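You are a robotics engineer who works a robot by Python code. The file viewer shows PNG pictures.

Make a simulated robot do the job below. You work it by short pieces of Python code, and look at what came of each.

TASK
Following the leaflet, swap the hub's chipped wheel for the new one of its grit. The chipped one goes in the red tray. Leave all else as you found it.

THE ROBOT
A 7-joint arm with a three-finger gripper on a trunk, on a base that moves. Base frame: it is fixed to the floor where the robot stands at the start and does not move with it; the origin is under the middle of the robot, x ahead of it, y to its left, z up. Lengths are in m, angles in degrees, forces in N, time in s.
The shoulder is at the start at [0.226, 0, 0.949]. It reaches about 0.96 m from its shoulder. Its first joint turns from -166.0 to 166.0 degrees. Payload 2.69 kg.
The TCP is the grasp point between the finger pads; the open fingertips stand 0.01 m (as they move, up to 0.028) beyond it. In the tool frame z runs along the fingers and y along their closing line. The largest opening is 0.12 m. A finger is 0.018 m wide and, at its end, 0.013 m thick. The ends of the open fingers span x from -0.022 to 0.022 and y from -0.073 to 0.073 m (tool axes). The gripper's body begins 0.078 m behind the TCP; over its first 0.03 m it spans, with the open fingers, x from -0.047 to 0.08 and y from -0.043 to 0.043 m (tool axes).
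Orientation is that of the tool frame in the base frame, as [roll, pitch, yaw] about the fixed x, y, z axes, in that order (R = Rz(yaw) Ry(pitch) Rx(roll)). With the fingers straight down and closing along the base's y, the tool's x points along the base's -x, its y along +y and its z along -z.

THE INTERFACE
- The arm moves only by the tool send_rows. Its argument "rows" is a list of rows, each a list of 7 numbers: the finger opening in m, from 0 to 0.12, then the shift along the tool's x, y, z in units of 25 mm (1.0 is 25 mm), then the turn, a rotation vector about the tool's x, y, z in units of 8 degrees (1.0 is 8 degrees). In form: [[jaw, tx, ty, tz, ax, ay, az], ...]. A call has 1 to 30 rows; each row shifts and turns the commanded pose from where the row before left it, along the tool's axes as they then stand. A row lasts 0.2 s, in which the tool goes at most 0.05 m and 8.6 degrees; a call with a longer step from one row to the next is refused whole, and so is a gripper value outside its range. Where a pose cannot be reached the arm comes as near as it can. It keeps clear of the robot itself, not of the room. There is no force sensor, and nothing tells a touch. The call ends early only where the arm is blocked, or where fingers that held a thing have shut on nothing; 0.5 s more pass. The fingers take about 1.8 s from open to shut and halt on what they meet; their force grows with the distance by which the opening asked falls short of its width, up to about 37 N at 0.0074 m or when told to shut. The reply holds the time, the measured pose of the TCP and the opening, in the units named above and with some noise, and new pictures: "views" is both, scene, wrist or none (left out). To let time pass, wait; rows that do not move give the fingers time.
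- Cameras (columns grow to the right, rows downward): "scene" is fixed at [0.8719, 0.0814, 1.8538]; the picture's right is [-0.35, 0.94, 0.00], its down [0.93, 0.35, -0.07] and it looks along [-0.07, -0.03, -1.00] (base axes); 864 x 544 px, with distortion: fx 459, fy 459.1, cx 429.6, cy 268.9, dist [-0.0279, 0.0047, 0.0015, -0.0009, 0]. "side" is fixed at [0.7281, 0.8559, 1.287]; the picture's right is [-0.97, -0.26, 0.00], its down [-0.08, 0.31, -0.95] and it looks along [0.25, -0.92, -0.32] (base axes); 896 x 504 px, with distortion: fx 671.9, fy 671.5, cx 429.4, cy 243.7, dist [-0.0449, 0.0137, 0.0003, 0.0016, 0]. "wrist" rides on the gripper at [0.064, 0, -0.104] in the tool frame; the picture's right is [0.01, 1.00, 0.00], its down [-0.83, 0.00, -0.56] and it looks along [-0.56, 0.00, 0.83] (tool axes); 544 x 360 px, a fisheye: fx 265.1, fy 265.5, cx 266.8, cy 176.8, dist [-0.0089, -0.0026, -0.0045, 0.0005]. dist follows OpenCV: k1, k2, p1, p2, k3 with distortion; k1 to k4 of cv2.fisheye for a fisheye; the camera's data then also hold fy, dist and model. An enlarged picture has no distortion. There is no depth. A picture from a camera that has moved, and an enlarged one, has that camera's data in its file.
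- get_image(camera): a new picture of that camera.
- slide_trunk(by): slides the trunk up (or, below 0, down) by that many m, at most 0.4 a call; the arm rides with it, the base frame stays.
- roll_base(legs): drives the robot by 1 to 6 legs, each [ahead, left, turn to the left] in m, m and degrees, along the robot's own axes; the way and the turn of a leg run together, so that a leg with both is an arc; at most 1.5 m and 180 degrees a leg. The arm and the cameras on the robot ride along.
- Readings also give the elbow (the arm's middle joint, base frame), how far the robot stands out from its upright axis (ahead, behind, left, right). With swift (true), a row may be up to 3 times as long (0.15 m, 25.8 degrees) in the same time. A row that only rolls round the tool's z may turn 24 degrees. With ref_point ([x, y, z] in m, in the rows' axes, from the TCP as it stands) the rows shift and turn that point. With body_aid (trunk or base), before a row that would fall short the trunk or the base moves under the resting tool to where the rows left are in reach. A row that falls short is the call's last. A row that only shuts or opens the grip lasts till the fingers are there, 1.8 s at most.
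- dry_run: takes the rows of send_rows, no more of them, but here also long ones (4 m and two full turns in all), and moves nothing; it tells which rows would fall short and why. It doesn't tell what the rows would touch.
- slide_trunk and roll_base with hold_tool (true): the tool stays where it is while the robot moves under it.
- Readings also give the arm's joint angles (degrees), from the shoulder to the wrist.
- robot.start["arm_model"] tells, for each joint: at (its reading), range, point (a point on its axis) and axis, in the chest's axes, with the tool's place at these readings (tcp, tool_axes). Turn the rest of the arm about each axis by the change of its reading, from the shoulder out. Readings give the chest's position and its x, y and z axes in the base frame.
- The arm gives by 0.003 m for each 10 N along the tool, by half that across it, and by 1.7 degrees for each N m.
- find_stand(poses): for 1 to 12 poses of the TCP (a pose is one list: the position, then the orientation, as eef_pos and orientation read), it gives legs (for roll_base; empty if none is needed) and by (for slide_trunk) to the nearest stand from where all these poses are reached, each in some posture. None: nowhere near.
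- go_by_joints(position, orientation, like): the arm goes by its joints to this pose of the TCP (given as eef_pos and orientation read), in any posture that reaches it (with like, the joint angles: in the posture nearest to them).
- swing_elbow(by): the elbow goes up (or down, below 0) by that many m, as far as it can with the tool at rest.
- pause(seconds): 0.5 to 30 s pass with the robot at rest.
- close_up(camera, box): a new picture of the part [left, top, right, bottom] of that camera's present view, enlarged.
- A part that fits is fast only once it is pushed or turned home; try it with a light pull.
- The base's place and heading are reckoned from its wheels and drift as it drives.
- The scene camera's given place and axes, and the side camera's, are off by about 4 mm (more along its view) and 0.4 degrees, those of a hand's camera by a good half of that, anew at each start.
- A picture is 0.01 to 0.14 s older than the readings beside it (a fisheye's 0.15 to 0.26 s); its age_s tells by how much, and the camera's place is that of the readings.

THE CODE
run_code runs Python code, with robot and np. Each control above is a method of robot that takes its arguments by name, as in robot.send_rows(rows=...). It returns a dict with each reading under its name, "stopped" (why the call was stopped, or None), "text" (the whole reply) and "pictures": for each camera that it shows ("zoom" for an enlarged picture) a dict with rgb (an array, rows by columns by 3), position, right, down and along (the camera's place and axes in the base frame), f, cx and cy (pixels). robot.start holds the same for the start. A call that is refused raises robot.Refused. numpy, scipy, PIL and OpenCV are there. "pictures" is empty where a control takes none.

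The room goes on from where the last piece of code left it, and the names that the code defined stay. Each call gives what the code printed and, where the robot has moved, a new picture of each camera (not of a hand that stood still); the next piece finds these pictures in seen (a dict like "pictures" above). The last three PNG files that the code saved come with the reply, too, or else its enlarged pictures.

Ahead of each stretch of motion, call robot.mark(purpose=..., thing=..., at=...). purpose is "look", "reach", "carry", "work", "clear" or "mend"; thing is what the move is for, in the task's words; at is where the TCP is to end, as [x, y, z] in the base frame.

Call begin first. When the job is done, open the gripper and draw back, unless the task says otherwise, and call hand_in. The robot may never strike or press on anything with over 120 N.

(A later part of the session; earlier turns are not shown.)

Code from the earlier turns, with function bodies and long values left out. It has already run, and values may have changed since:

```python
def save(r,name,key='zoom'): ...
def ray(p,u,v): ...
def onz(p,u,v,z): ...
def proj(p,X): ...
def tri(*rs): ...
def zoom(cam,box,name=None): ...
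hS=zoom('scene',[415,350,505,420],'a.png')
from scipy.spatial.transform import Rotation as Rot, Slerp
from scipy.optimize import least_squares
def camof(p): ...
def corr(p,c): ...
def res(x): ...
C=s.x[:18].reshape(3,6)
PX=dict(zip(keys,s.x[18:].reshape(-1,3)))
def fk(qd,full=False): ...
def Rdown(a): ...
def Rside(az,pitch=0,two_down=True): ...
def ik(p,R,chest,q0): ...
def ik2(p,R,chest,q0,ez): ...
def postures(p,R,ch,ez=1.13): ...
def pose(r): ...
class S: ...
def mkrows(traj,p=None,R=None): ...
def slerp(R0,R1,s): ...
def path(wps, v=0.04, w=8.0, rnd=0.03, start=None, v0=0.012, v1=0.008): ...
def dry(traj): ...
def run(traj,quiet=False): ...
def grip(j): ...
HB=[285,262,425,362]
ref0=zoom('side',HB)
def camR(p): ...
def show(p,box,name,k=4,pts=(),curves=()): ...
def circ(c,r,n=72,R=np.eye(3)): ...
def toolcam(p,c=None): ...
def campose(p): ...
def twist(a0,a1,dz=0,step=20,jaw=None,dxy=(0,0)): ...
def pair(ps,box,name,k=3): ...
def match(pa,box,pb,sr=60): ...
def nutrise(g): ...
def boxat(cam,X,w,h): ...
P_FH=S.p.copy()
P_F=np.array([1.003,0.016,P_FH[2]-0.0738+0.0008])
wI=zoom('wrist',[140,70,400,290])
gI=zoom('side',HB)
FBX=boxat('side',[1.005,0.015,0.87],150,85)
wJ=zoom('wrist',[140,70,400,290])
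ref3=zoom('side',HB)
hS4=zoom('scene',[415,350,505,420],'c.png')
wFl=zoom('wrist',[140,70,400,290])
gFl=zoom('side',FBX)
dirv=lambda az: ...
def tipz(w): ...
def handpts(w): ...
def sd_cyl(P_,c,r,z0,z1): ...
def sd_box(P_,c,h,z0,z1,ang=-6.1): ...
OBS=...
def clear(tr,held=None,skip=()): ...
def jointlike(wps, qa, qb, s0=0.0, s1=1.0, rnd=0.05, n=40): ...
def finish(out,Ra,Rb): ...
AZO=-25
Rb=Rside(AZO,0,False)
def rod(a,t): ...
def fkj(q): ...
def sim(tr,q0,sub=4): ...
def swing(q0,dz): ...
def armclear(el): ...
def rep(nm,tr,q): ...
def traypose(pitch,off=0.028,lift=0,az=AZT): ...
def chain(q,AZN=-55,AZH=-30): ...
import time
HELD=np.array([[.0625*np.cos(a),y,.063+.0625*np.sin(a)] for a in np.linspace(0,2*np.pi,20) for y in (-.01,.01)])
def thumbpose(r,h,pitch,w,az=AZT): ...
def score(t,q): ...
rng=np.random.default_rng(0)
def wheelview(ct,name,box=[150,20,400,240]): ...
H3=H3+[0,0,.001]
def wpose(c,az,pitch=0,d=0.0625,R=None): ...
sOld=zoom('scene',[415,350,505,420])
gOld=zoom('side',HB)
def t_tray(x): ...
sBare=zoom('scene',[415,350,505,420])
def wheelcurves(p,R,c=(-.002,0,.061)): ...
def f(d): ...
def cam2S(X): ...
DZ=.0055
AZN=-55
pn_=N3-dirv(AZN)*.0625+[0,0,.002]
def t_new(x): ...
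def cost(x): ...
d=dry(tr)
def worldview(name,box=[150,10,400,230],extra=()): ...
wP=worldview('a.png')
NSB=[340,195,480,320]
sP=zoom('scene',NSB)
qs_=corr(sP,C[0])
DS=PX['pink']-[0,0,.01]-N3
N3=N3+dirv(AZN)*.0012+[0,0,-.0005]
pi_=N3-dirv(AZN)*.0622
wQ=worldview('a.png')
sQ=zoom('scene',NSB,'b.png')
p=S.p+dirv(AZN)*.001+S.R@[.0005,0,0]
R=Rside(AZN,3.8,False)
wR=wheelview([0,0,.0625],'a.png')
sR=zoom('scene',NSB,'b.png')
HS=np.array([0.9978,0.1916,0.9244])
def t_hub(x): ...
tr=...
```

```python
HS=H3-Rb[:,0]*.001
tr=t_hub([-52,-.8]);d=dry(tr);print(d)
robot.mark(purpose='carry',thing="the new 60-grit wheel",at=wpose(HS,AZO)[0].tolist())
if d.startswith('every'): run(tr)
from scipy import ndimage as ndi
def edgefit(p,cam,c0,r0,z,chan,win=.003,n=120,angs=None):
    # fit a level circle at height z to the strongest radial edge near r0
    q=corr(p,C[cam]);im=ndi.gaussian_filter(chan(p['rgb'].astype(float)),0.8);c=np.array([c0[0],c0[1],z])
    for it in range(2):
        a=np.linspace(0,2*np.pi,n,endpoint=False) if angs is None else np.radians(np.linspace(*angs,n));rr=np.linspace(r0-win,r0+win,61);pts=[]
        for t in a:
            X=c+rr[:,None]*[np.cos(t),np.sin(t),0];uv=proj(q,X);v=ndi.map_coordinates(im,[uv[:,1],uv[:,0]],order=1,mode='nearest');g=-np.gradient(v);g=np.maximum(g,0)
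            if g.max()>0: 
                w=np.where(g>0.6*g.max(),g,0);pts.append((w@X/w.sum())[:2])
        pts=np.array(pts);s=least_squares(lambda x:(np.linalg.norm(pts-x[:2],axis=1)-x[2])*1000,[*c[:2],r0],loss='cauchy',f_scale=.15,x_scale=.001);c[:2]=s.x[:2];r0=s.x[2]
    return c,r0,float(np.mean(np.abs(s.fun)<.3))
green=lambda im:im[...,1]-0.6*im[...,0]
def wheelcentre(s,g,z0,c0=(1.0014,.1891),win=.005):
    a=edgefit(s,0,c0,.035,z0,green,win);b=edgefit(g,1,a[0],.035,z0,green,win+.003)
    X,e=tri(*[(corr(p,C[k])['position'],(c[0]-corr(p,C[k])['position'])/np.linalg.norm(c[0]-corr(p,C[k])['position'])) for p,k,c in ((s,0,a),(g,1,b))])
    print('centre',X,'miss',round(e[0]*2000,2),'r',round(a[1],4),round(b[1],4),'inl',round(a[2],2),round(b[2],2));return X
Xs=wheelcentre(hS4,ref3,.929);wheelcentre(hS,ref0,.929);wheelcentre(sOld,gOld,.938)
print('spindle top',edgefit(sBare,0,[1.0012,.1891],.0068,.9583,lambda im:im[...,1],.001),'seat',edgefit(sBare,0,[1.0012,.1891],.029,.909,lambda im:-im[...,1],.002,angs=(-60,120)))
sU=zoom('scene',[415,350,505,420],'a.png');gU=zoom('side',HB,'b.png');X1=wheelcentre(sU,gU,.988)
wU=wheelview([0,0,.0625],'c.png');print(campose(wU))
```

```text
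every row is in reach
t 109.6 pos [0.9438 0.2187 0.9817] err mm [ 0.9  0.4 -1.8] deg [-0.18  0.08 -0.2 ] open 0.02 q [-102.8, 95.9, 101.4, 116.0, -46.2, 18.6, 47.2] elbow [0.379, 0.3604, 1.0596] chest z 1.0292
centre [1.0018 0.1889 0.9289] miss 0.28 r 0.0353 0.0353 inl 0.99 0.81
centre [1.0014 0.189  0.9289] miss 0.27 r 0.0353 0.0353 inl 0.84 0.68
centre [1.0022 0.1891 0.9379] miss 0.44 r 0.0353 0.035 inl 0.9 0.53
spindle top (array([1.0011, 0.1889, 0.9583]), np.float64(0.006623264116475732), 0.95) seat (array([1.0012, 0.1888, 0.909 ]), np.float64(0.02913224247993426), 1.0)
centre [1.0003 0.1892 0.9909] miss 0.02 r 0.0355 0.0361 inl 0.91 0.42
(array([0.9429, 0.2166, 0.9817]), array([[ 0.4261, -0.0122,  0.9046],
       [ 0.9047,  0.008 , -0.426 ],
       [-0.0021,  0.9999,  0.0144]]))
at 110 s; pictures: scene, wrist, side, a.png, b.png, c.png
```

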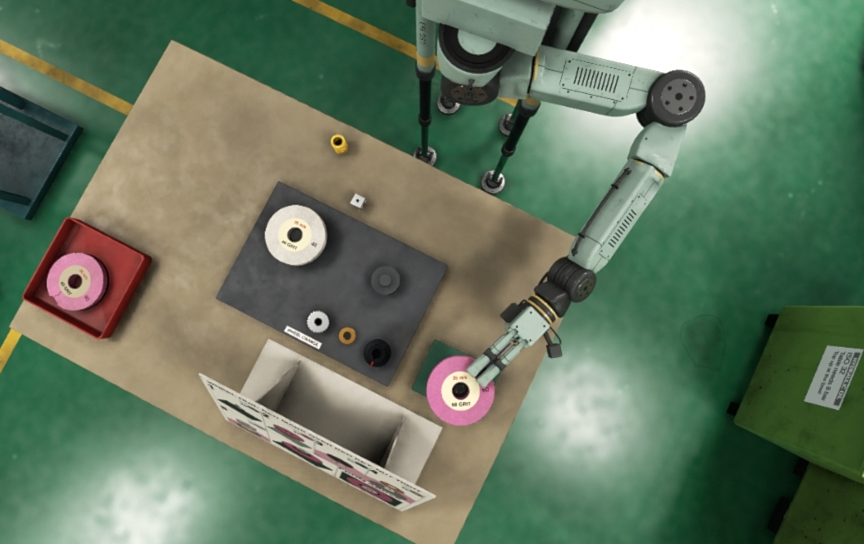

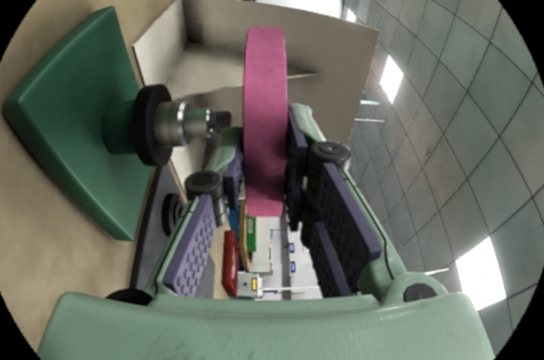

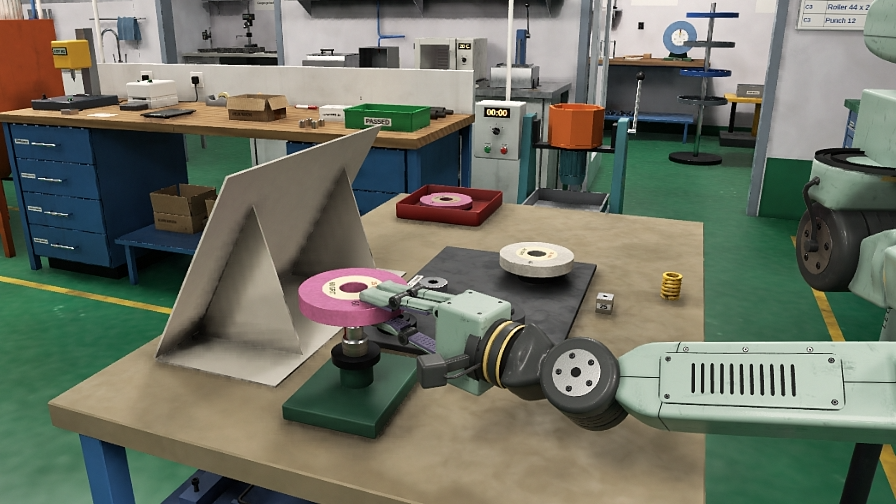

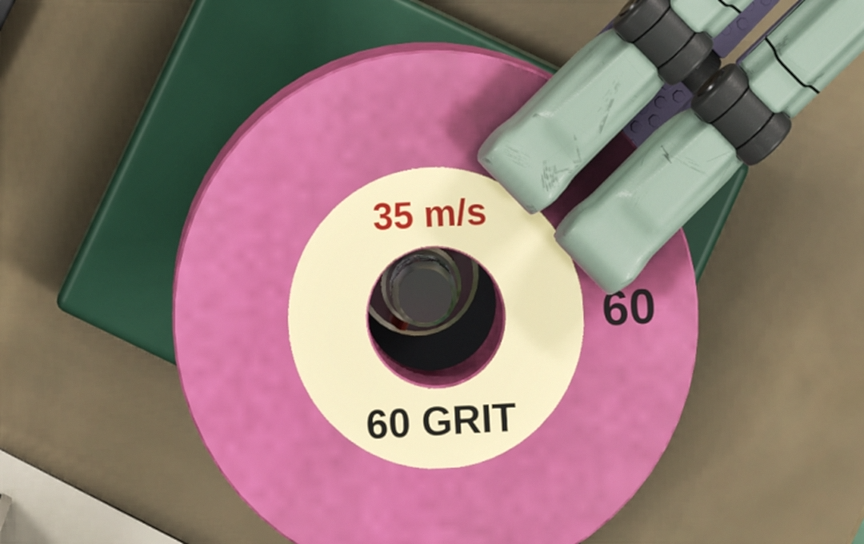

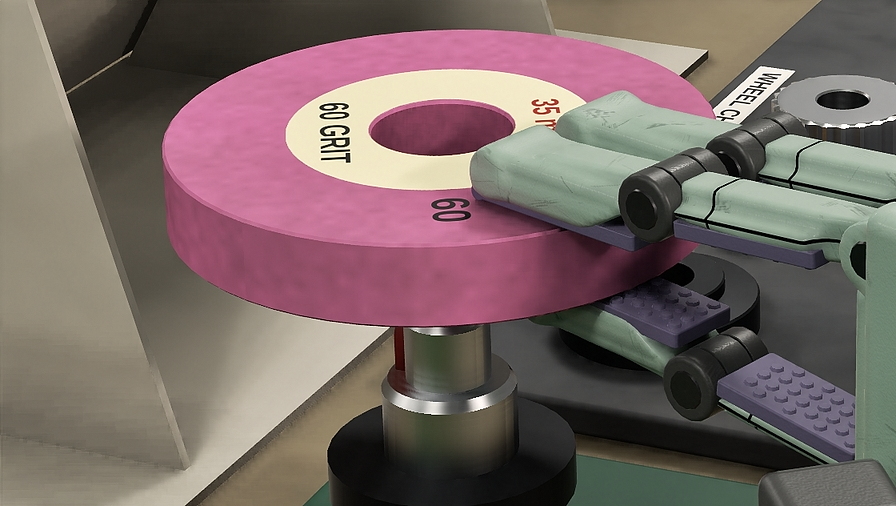

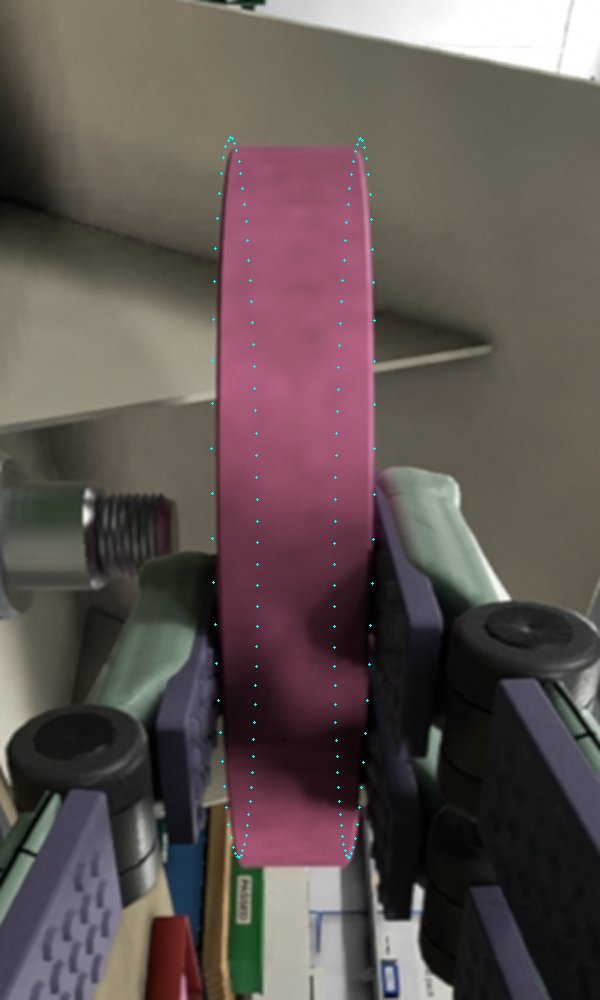

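```python
HS=HS+[.0005,-.0003,0]
run(path([wpose(HS+[0,0,.0235],AZO,-0.1)],v=0.01,v0=.006,v1=.003))
green=lambda im:im[...,1]
sU=zoom('scene',[415,350,505,420],'a.png');gU=zoom('side',HB,'b.png');X1=wheelcentre(sU,gU,.9525,win=.003);X1=wheelcentre(sU,gU,X1[2],X1[:2],win=.001)
wU=zoom('wrist',[150,20,400,240]);print(campose(wU))
```

```text
t 111.2 pos [0.9452 0.2171 0.9473] err mm [ 1.8 -0.9 -0.5] deg [-0.22 -0.01 -0.2 ] open 0.02 q [-102.2, 92.3, 104.3, 114.9, -43.8, 18.7, 49.1] elbow [0.3844, 0.3589, 1.036] chest z 1.0292
centre [1.0017 0.1887 0.9542] miss 0.02 r 0.0354 0.0356 inl 0.92 0.72
centre [1.0017 0.1887 0.9542] miss 0.02 r 0.0354 0.0354 inl 0.94 0.75
(array([0.9438, 0.2174, 0.9464]), array([[ 0.4258, -0.0009,  0.9048],
       [ 0.9048,  0.0059, -0.4258],
       [-0.005 ,  1.    ,  0.0033]]))
at 111 s; pictures: scene, wrist, side, a.png, b.png
```

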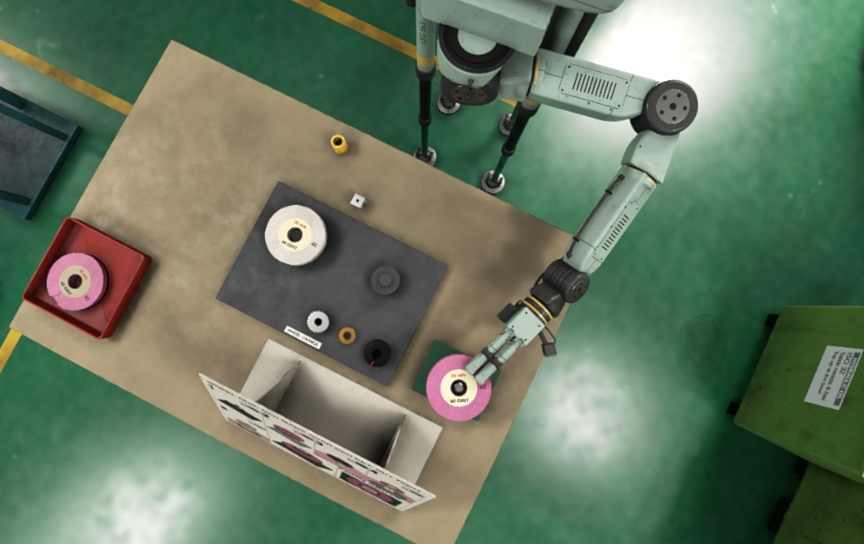

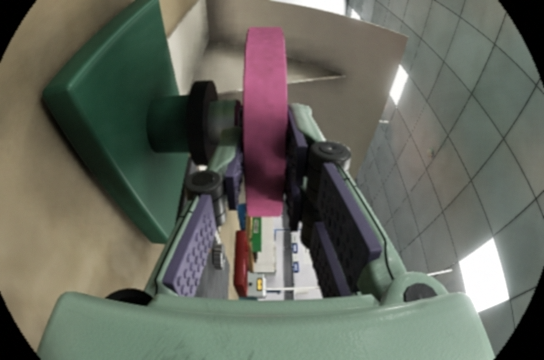

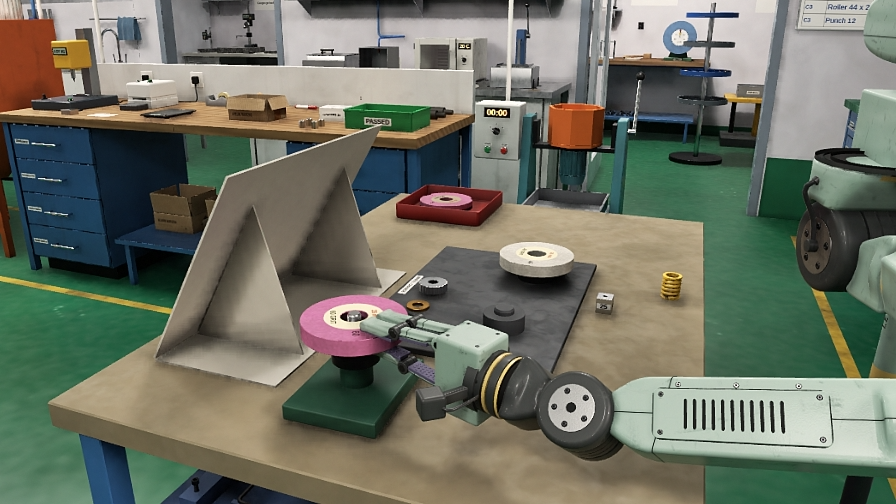

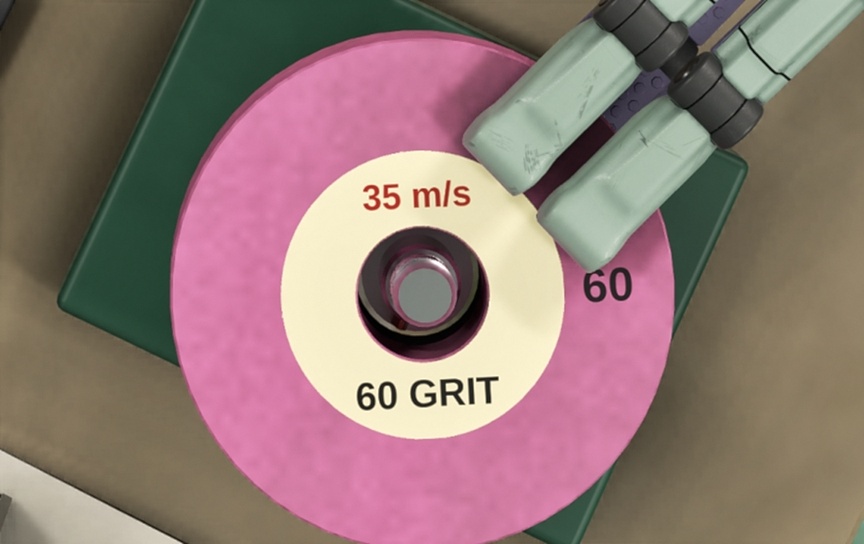

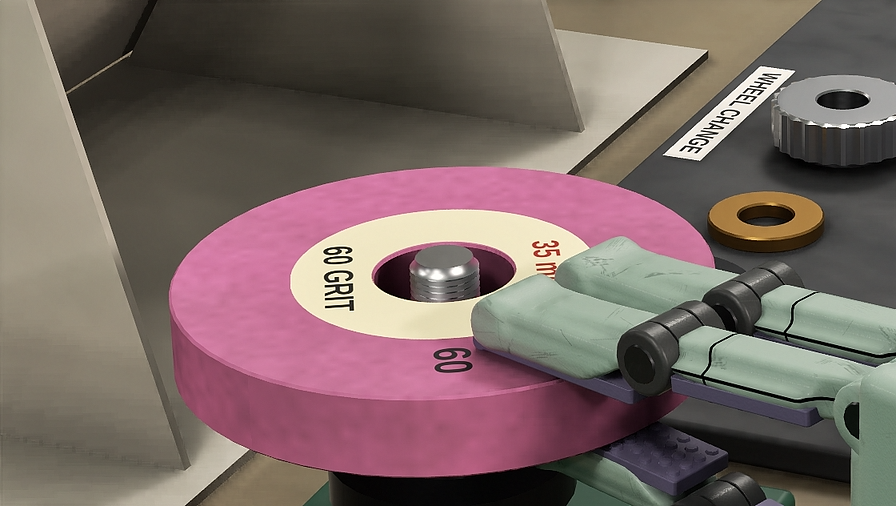

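```python
HS=HS+[-.0005,.0002,0]
run(path([wpose(HS+[0,0,.019],AZO,0.0),wpose(HS+[0,0,-.0022],AZO,0.1)],v=0.005,v0=.004,v1=.003,rnd=.002))
sU=zoom('scene',[415,350,505,420],'a.png');gU=zoom('side',HB,'b.png');X1=wheelcentre(sU,gU,.929,win=.003);X1=wheelcentre(sU,gU,X1[2],X1[:2],win=.001)
wU=wheelview([0,0,.0625],'c.png');print(campose(wU))
```

```text
t 112.6 pos [0.9443 0.2179 0.9234] err mm [ 1.4 -0.3  1.1] deg [-0.04 -0.09  0.1 ] open 0.02 q [-101.8, 90.0, 106.6, 114.1, -44.2, 19.3, 52.6] elbow [0.3854, 0.3596, 1.0188] chest z 1.0295
centre [1.0013 0.1886 0.929 ] miss 0.32 r 0.0354 0.0353 inl 0.93 0.68
centre [1.0013 0.1886 0.929 ] miss 0.32 r 0.0354 0.0353 inl 0.95 0.72
(array([0.9438, 0.2174, 0.9221]), array([[ 0.4216, -0.0016,  0.9068],
       [ 0.9068,  0.0019, -0.4216],
       [-0.001 ,  1.    ,  0.0023]]))
at 113 s; pictures: scene, wrist, side, a.png, b.png, c.png
```

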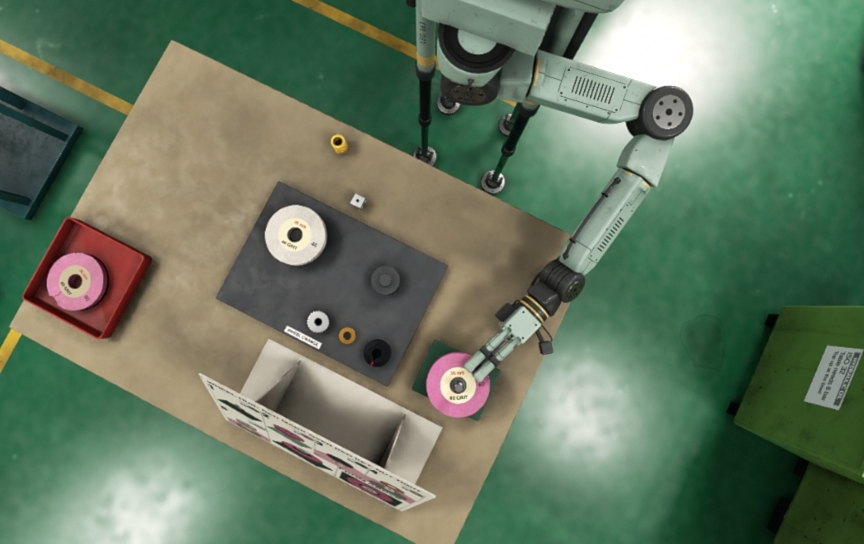

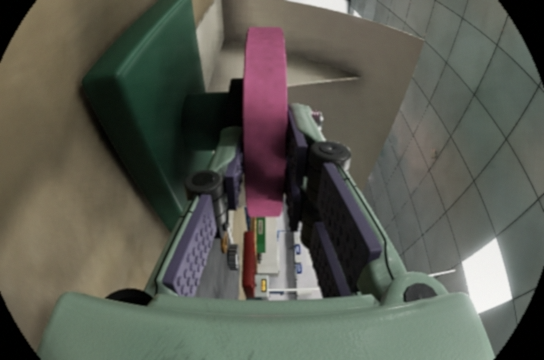

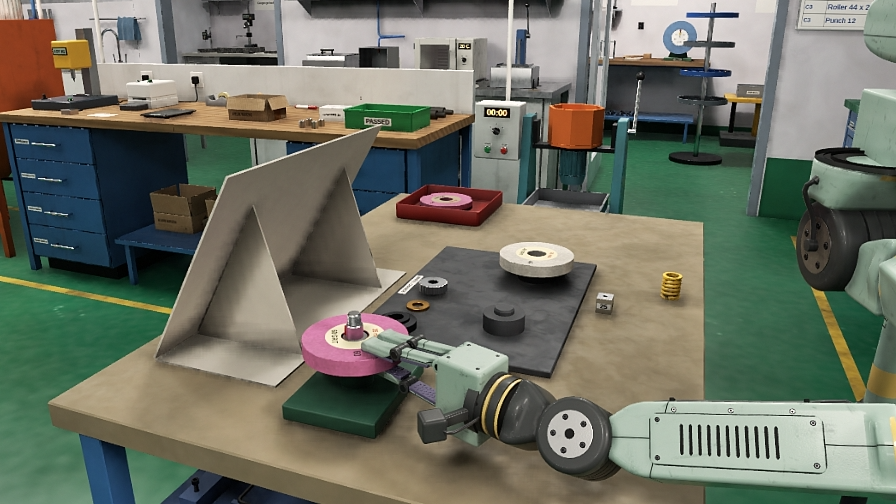

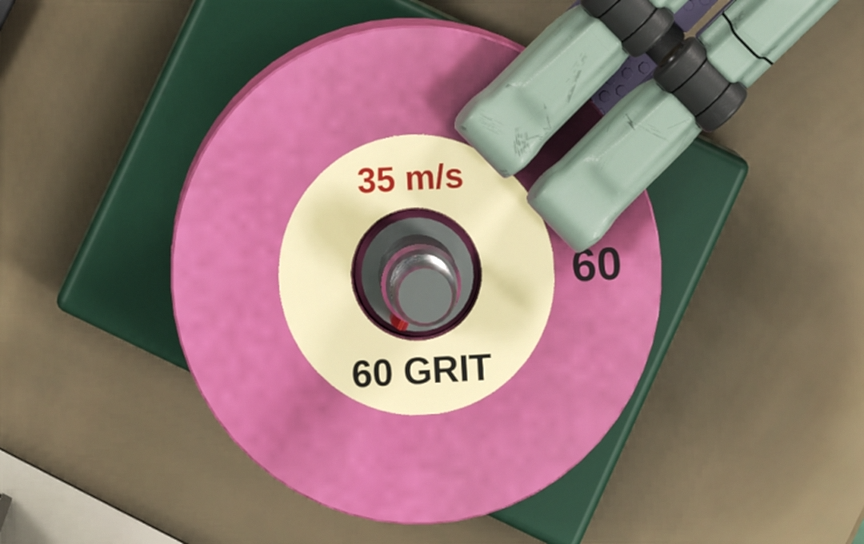

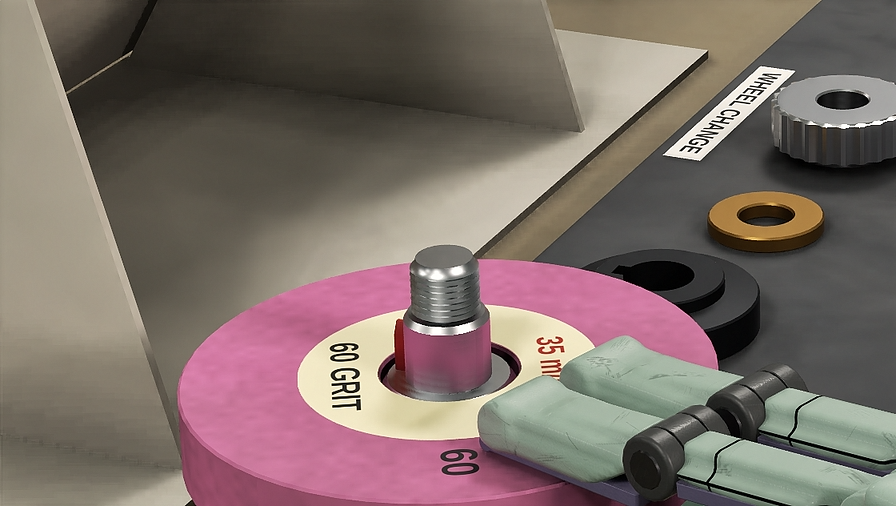

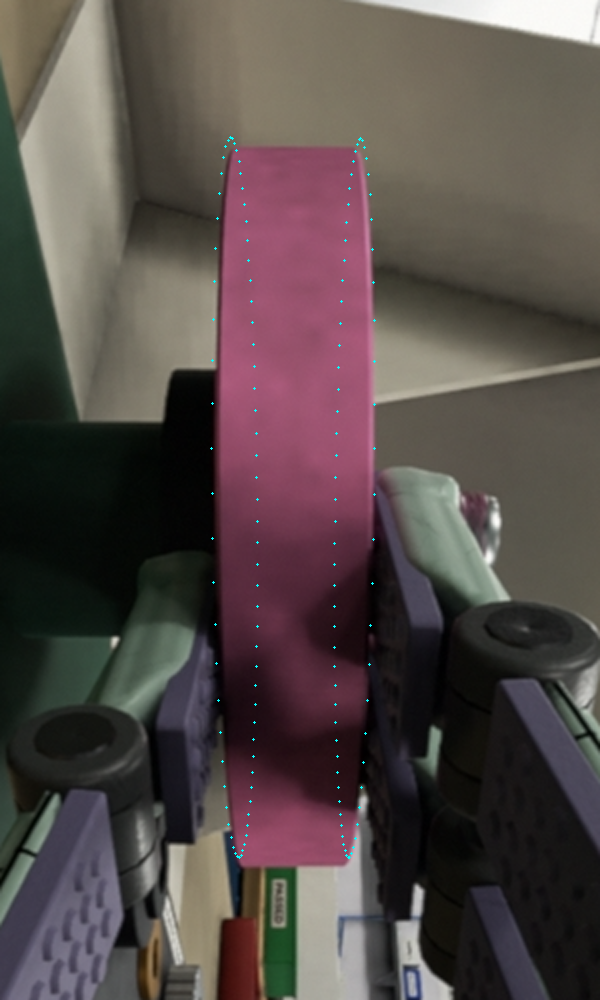

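```python
robot.mark(purpose='clear',thing="the new 60-grit wheel",at=(S.p-dirv(AZO)*.05).tolist())
run([(S.p+[0,0,.0008],S.R,0.03),(S.p+[0,0,.0008],S.R,0.04)])
OBS['onhub']=lambda P_:sd_cyl(P_,[.9978,.1916],.0625,.909+DZ,.929+DZ);OBS.pop('new');OBS['stand']=lambda P_:sd_cyl(P_,N3[:2],.031,.8,.892+DZ)
R0=S.R;R1=Rdown(472);qn=np.array(S.last['joint angles'])
def t_fl(x):
    a=S.p-dirv(AZO)*.055
    Ra=Rot.from_rotvec(x[0:3],degrees=True).as_matrix()@slerp(R0,R1,.2);Rm_=Rot.from_rotvec(x[3:6],degrees=True).as_matrix()@slerp(R0,R1,.6)
    return path([(a,),([x[6],.21,.985],Ra),([x[7],.11,.995],Rm_,.06),(P_F+[0,0,.075],R1,.072),(P_F,)],rnd=[.012,.04,.05,.03],v1=.004,w=7.5)
lo=np.array([-15]*6+[.86,.87]);hi=np.array([15]*6+[.89,.93])
def cost(x):
    t=t_fl(x);c,qe=score(t,qn);return c+(15 if qe[5]<0 else 0)
t0=time.time();rs=[]
while time.time()-t0<15:
    x=rng.uniform(lo,hi);rs.append((cost(x),x))
rs.sort(key=lambda a:a[0])
while time.time()-t0<40:
    x=np.clip(rs[rng.integers(3)][1]+rng.normal(size=8)*(hi-lo)*.1,lo,hi);rs.append((cost(x),x));rs.sort(key=lambda a:a[0])
for c,x in rs[:2]:
    t=t_fl(x);print(round(c),x.round(2),clear(t[3:-4]));q=rep('fl',t,qn)
    for dz in (-.015,.015): rep('   pert',t,swing(qn,dz))
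tr=t_fl(rs[0][1]);qs,el=sim(tr,qn)
for q,e,t in list(zip(qs,el,tr)): print(q.round(0),e.ravel().round(2),t[0].round(3))
```

```text
t 114.0 pos [0.9433 0.2166 0.9232] err mm [ 0.4 -1.6  0.1] deg [-0.04 -0.09  0.1 ] open 0.0399 q [-101.8, 90.1, 106.5, 114.2, -44.1, 19.3, 52.5] elbow [0.3854, 0.3596, 1.016] chest z 1.0294
68 [  2.14   6.6   15.    -5.86 -15.    14.64   0.89   0.93] {'table': (0.052, 14), 'mat': (0.043, 14), 'spindle': (0.052, 6), 'plate': (0.047, 0), 'parts': (0.024, 14), 'leaflet': (0.025, 14), 'onhub': (0.026, 0)}
   fl 22 [ -44.  107.   95.   84. -108.  -87.   30.] elbow [0.7  0.21 1.13] arm axis clear (0.072, 'table', 0) limit 10.0 2 maxstep 13.0 min|j6| 6.0
      pert 22 [ -43.  111.   99.   84. -112.  -84.   31.] elbow [0.7  0.21 1.15] arm axis clear (0.072, 'table', 0) limit 4.0 2 maxstep 11.0 min|j6| 5.0
      pert 22 [ -44.  104.   92.   84. -105.  -90.   29.] elbow [0.7  0.22 1.12] arm axis clear (0.072, 'table', 0) limit 11.0 4 maxstep 16.0 min|j6| 8.0
68 [ -3.96   5.27  15.    -4.43 -15.    12.25   0.89   0.93] {'table': (0.051, 14), 'mat': (0.042, 14), 'spindle': (0.051, 5), 'plate': (0.046, 0), 'parts': (0.023, 14), 'leaflet': (0.025, 14), 'onhub': (0.026, 1)}
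   fl 22 [ -44.  108.   96.   84. -108.  -87.   30.] elbow [0.7  0.21 1.13] arm axis clear (0.072, 'table', 0) limit 9.0 2 maxstep 13.0 min|j6| 4.0
      pert 22 [ -43.  111.  100.   84. -112.  -83.   31.] elbow [0.7  0.21 1.15] arm axis clear (0.072, 'table', 0) limit 4.0 2 maxstep 11.0 min|j6| 3.0
      pert 22 [ -44.  105.   92.   84. -105.  -89.   29.] elbow [0.7  0.22 1.12] arm axis clear (0.072, 'table', 0) limit 11.0 4 maxstep 16.0 min|j6| 5.0
[-104.   92.  107.  115.  -44.   21.   52.] [0.37 0.36 1.03 0.72 0.32 0.92] [0.93  0.224 0.923]
[-107.   93.  109.  116.  -43.   24.   51.] [0.36 0.36 1.04 0.7  0.33 0.92] [0.911 0.233 0.923]
[-111.   96.  107.  121.  -45.   19.   50.] [0.33 0.35 1.06 0.68 0.33 0.94] [0.893 0.237 0.931]
[-113.   97.  102.  126.  -49.    7.   49.] [0.32 0.34 1.06 0.67 0.3  0.98] [0.892 0.231 0.944]
[-113.   96.   96.  131.  -52.   -6.   47.] [0.32 0.34 1.07 0.67 0.27 1.01] [0.891 0.224 0.958]
[-112.   96.   90.  134.  -54.  -19.   41.] [0.32 0.34 1.07 0.67 0.25 1.05] [0.892 0.214 0.97 ]
[-109.   98.   85.  136.  -56.  -31.   34.] [0.34 0.35 1.08 0.68 0.22 1.08] [0.895 0.2   0.981]
[-104.  101.   81.  136.  -59.  -40.   25.] [0.38 0.35 1.1  0.7  0.18 1.1 ] [0.903 0.177 0.988]
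[-97. 104.  79. 136. -62. -48.  16.] [0.42 0.35 1.12 0.72 0.15 1.12] [0.915 0.147 0.991]
[-90. 108.  78. 132. -69. -54.  11.] [0.46 0.34 1.15 0.75 0.12 1.14] [0.928 0.12  0.991]
[-84. 111.  78. 127. -78. -58.  12.] [0.5  0.33 1.17 0.78 0.1  1.16] [0.94  0.1   0.989]
[-77. 113.  79. 121. -87. -63.  15.] [0.53 0.31 1.18 0.81 0.08 1.17] [0.951 0.083 0.986]
[-71. 114.  81. 114. -94. -68.  18.] [0.57 0.3  1.18 0.85 0.07 1.19] [0.962 0.069 0.982]
[ -65.  115.   83.  106. -100.  -73.   22.] [0.6  0.28 1.18 0.88 0.06 1.2 ] [0.972 0.056 0.977]
[ -58.  115.   86.   98. -105.  -79.   25.] [0.63 0.26 1.18 0.92 0.04 1.2 ] [0.982 0.043 0.973]
[ -51.  114.   88.   89. -109.  -86.   28.] [0.66 0.23 1.18 0.96 0.03 1.2 ] [0.992 0.03  0.967]
[ -44.  112.   92.   82. -111.  -91.   31.] [0.69 0.21 1.16 1.   0.02 1.18] [1.002 0.018 0.949]
[ -44.  110.   93.   82. -110.  -90.   31.] [0.7  0.21 1.15 1.   0.02 1.16] [1.003 0.016 0.927]
[ -44.  109.   94.   83. -110.  -88.   30.] [0.7  0.21 1.14 1.   0.02 1.15] [1.003 0.016 0.912]
[ -44.  108.   95.   83. -109.  -88.   30.] [0.7  0.21 1.14 1.   0.02 1.14] [1.003 0.016 0.901]
[ -44.  108.   95.   83. -108.  -87.   30.] [0.7  0.21 1.14 1.   0.02 1.13] [1.003 0.016 0.894]
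[ -44.  108.   96.   84. -108.  -87.   30.] [0.7  0.21 1.14 1.   0.02 1.12] [1.003 0.016 0.89 ]
at 114 s; pictures: scene, wrist, side
```

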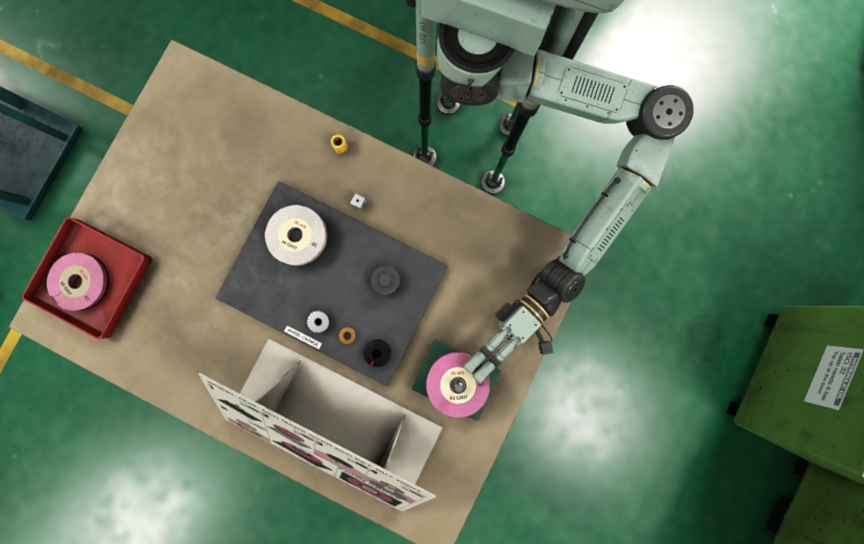

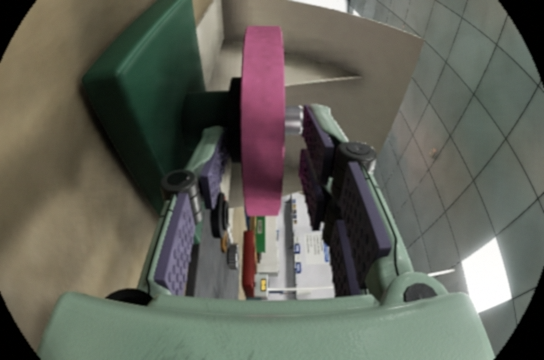

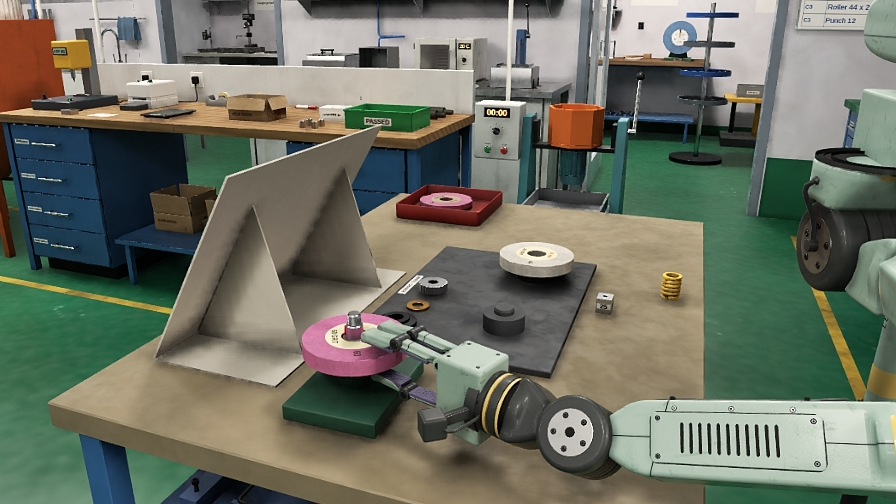

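```python
tr=tr[:-1]
d=dry(tr);print(d)
robot.mark(purpose='reach',thing="the hub's flange",at=P_F.tolist())
if d.startswith('every'): run(tr)
WB=[140,70,400,290]
wV=zoom('wrist',WB);gV=zoom('side',FBX);print(campose(wV),campose(wFl),S.p-P_F)
print('flange in hand cam',match(wFl,(190,160,345,290),wV),'thumb in side cam',match(gFl,(598,200,652,298),gV))
pair([wFl,wV],(80,80,440,340),'a.png',2);pair([gFl,gV],(180,60,700,380),'b.png',1)
```

```text
every row is in reach
t 118.6 pos [1.0033 0.0169 0.8943] err mm [0.3 0.9 0. ] deg [ 0.13 -0.06  0.2 ] open 0.0704 q [-43.6, 102.7, 89.4, 83.4, -102.4, -92.1, 28.0] elbow [0.7049, 0.2196, 1.1114] chest z 1.0293
(array([1.0032, 0.0154, 0.8939]), array([[-0.3792,  0.9253,  0.0026],
       [ 0.9253,  0.3792,  0.0016],
       [ 0.0005,  0.003 , -1.    ]])) (array([1.0042, 0.0147, 0.8868]), array([[-0.3766,  0.9264,  0.0019],
       [ 0.9264,  0.3766,  0.0019],
       [ 0.0011,  0.0025, -1.    ]])) [0.     0.     0.0048]
flange in hand cam [ 4.5237 -6.2198  0.9264] thumb in side cam [  0.3369 -17.1487   0.9328]
at 119 s; pictures: scene, wrist, side, a.png, b.png
```

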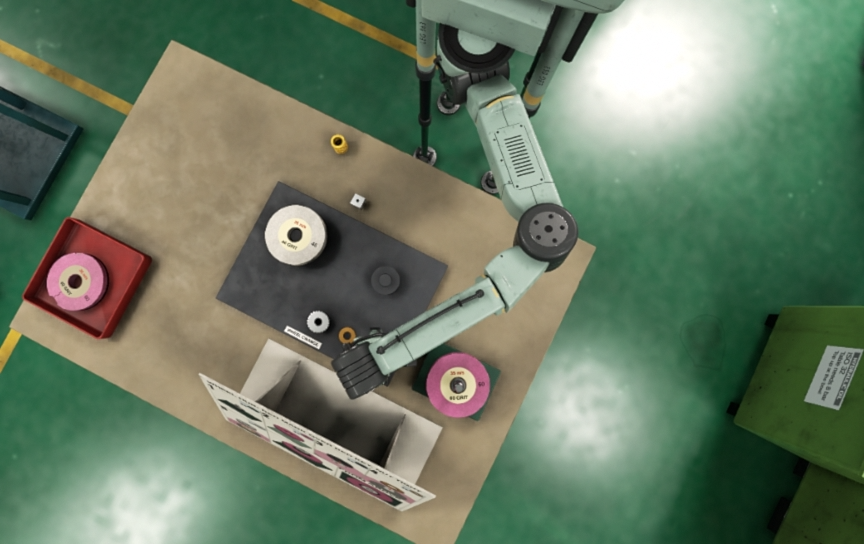

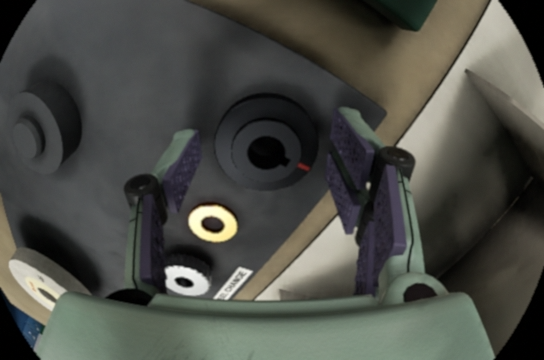

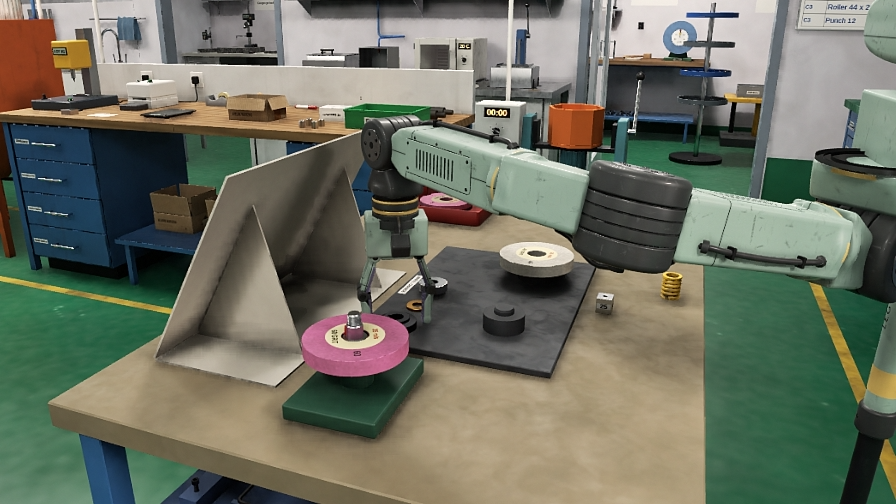

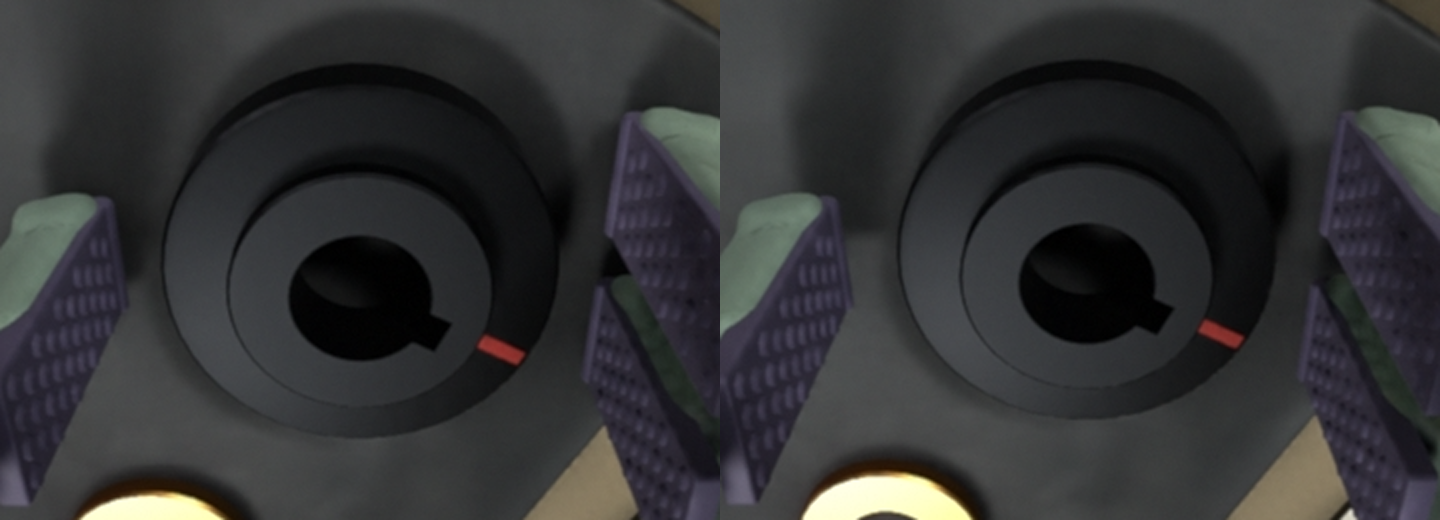

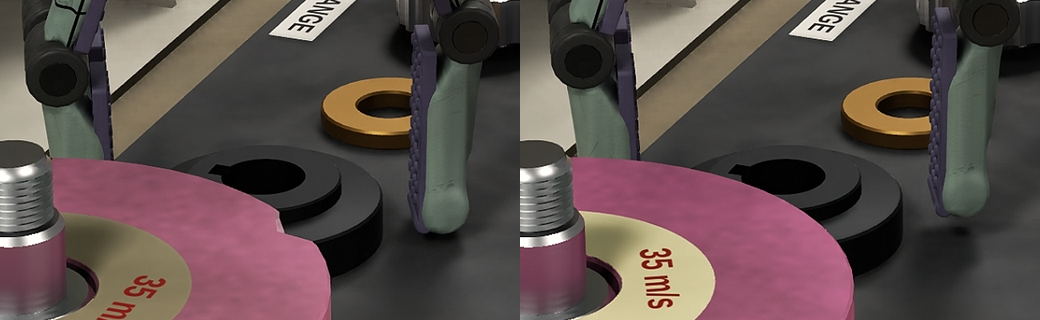

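```python
p=S.p+S.R@[-.0003,.001,.0045]
run([(p,S.R,0.066),(p,S.R,0.050)])
wX=zoom('wrist',WB);print('in hand vs before',match(wJ,(190,160,345,290),wX))
robot.mark(purpose='carry',thing="the hub's flange",at=P_FH.tolist())
tr=path([(S.p+[0,0,.115],),(P_FH+[0,0,.052],),(P_FH+[0,0,.033],)],rnd=[.05,.018],v1=0.003)
rep('c',tr,S.last['joint angles']);FL=np.array([[.029*np.cos(a),.029*np.sin(a),.029] for a in np.linspace(0,6.28,16)])
print(min(OBS['onhub'](p+FL@R.T).min() for p,R,_ in tr))
run(tr)
wY=zoom('wrist',WB);gY=zoom('side',HB);print(campose(wY),campose(wI))
print('in hand',match(wX,(290,225,345,275),wY),'wheel',match(wI,(100,20,200,120),wY),'side',match(gI,(325,135,530,225),gY))
pair([wI,wY],(80,20,440,340),'a.png',2);pair([gI,gY],(290,90,600,440),'b.png',3)
```

```text
t 119.8 pos [1.0056 0.0154 0.8889] err mm [ 1.6 -0.7 -0.9] deg [ 0.04 -0.09  0.2 ] open 0.0571 q [-43.3, 102.8, 90.3, 83.1, -102.7, -91.2, 28.2] elbow [0.7061, 0.2166, 1.1105] chest z 1.0293
in hand vs before [-0.1015  0.1497  0.9937]
   c 13 [ -55.  109.   84.   68. -106. -102.   52.] elbow [0.65 0.26 1.15] arm axis clear (0.086, 'leaflet', 0) limit 12.0 6 maxstep 4.0 min|j6| 92.0
0.03200000000000003
t 122.8 pos [0.9989 0.1921 0.9952] err mm [ 0.8 -0.9 -0.3] deg [ 0.04 -0.09  0.2 ] open 0.0571 q [-54.3, 108.3, 83.9, 68.3, -105.0, -102.1, 51.4] elbow [0.654, 0.2562, 1.1464] chest z 1.0294
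(array([0.9988, 0.1932, 0.9945]), array([[-0.3813,  0.9245,  0.0019],
       [ 0.9245,  0.3813,  0.0012],
       [ 0.0004,  0.0022, -1.    ]])) (array([1.    , 0.1912, 0.996 ]), array([[-0.3776,  0.926 ,  0.0031],
       [ 0.926 ,  0.3776,  0.001 ],
       [-0.0003,  0.0033, -1.    ]]))
in hand [-1.0702  0.3232  0.5177] wheel [ 8.9223 -9.2104  0.7557] side [-0.1039  4.9045  0.9832]
at 123 s; pictures: scene, wrist, side, a.png, b.png
```

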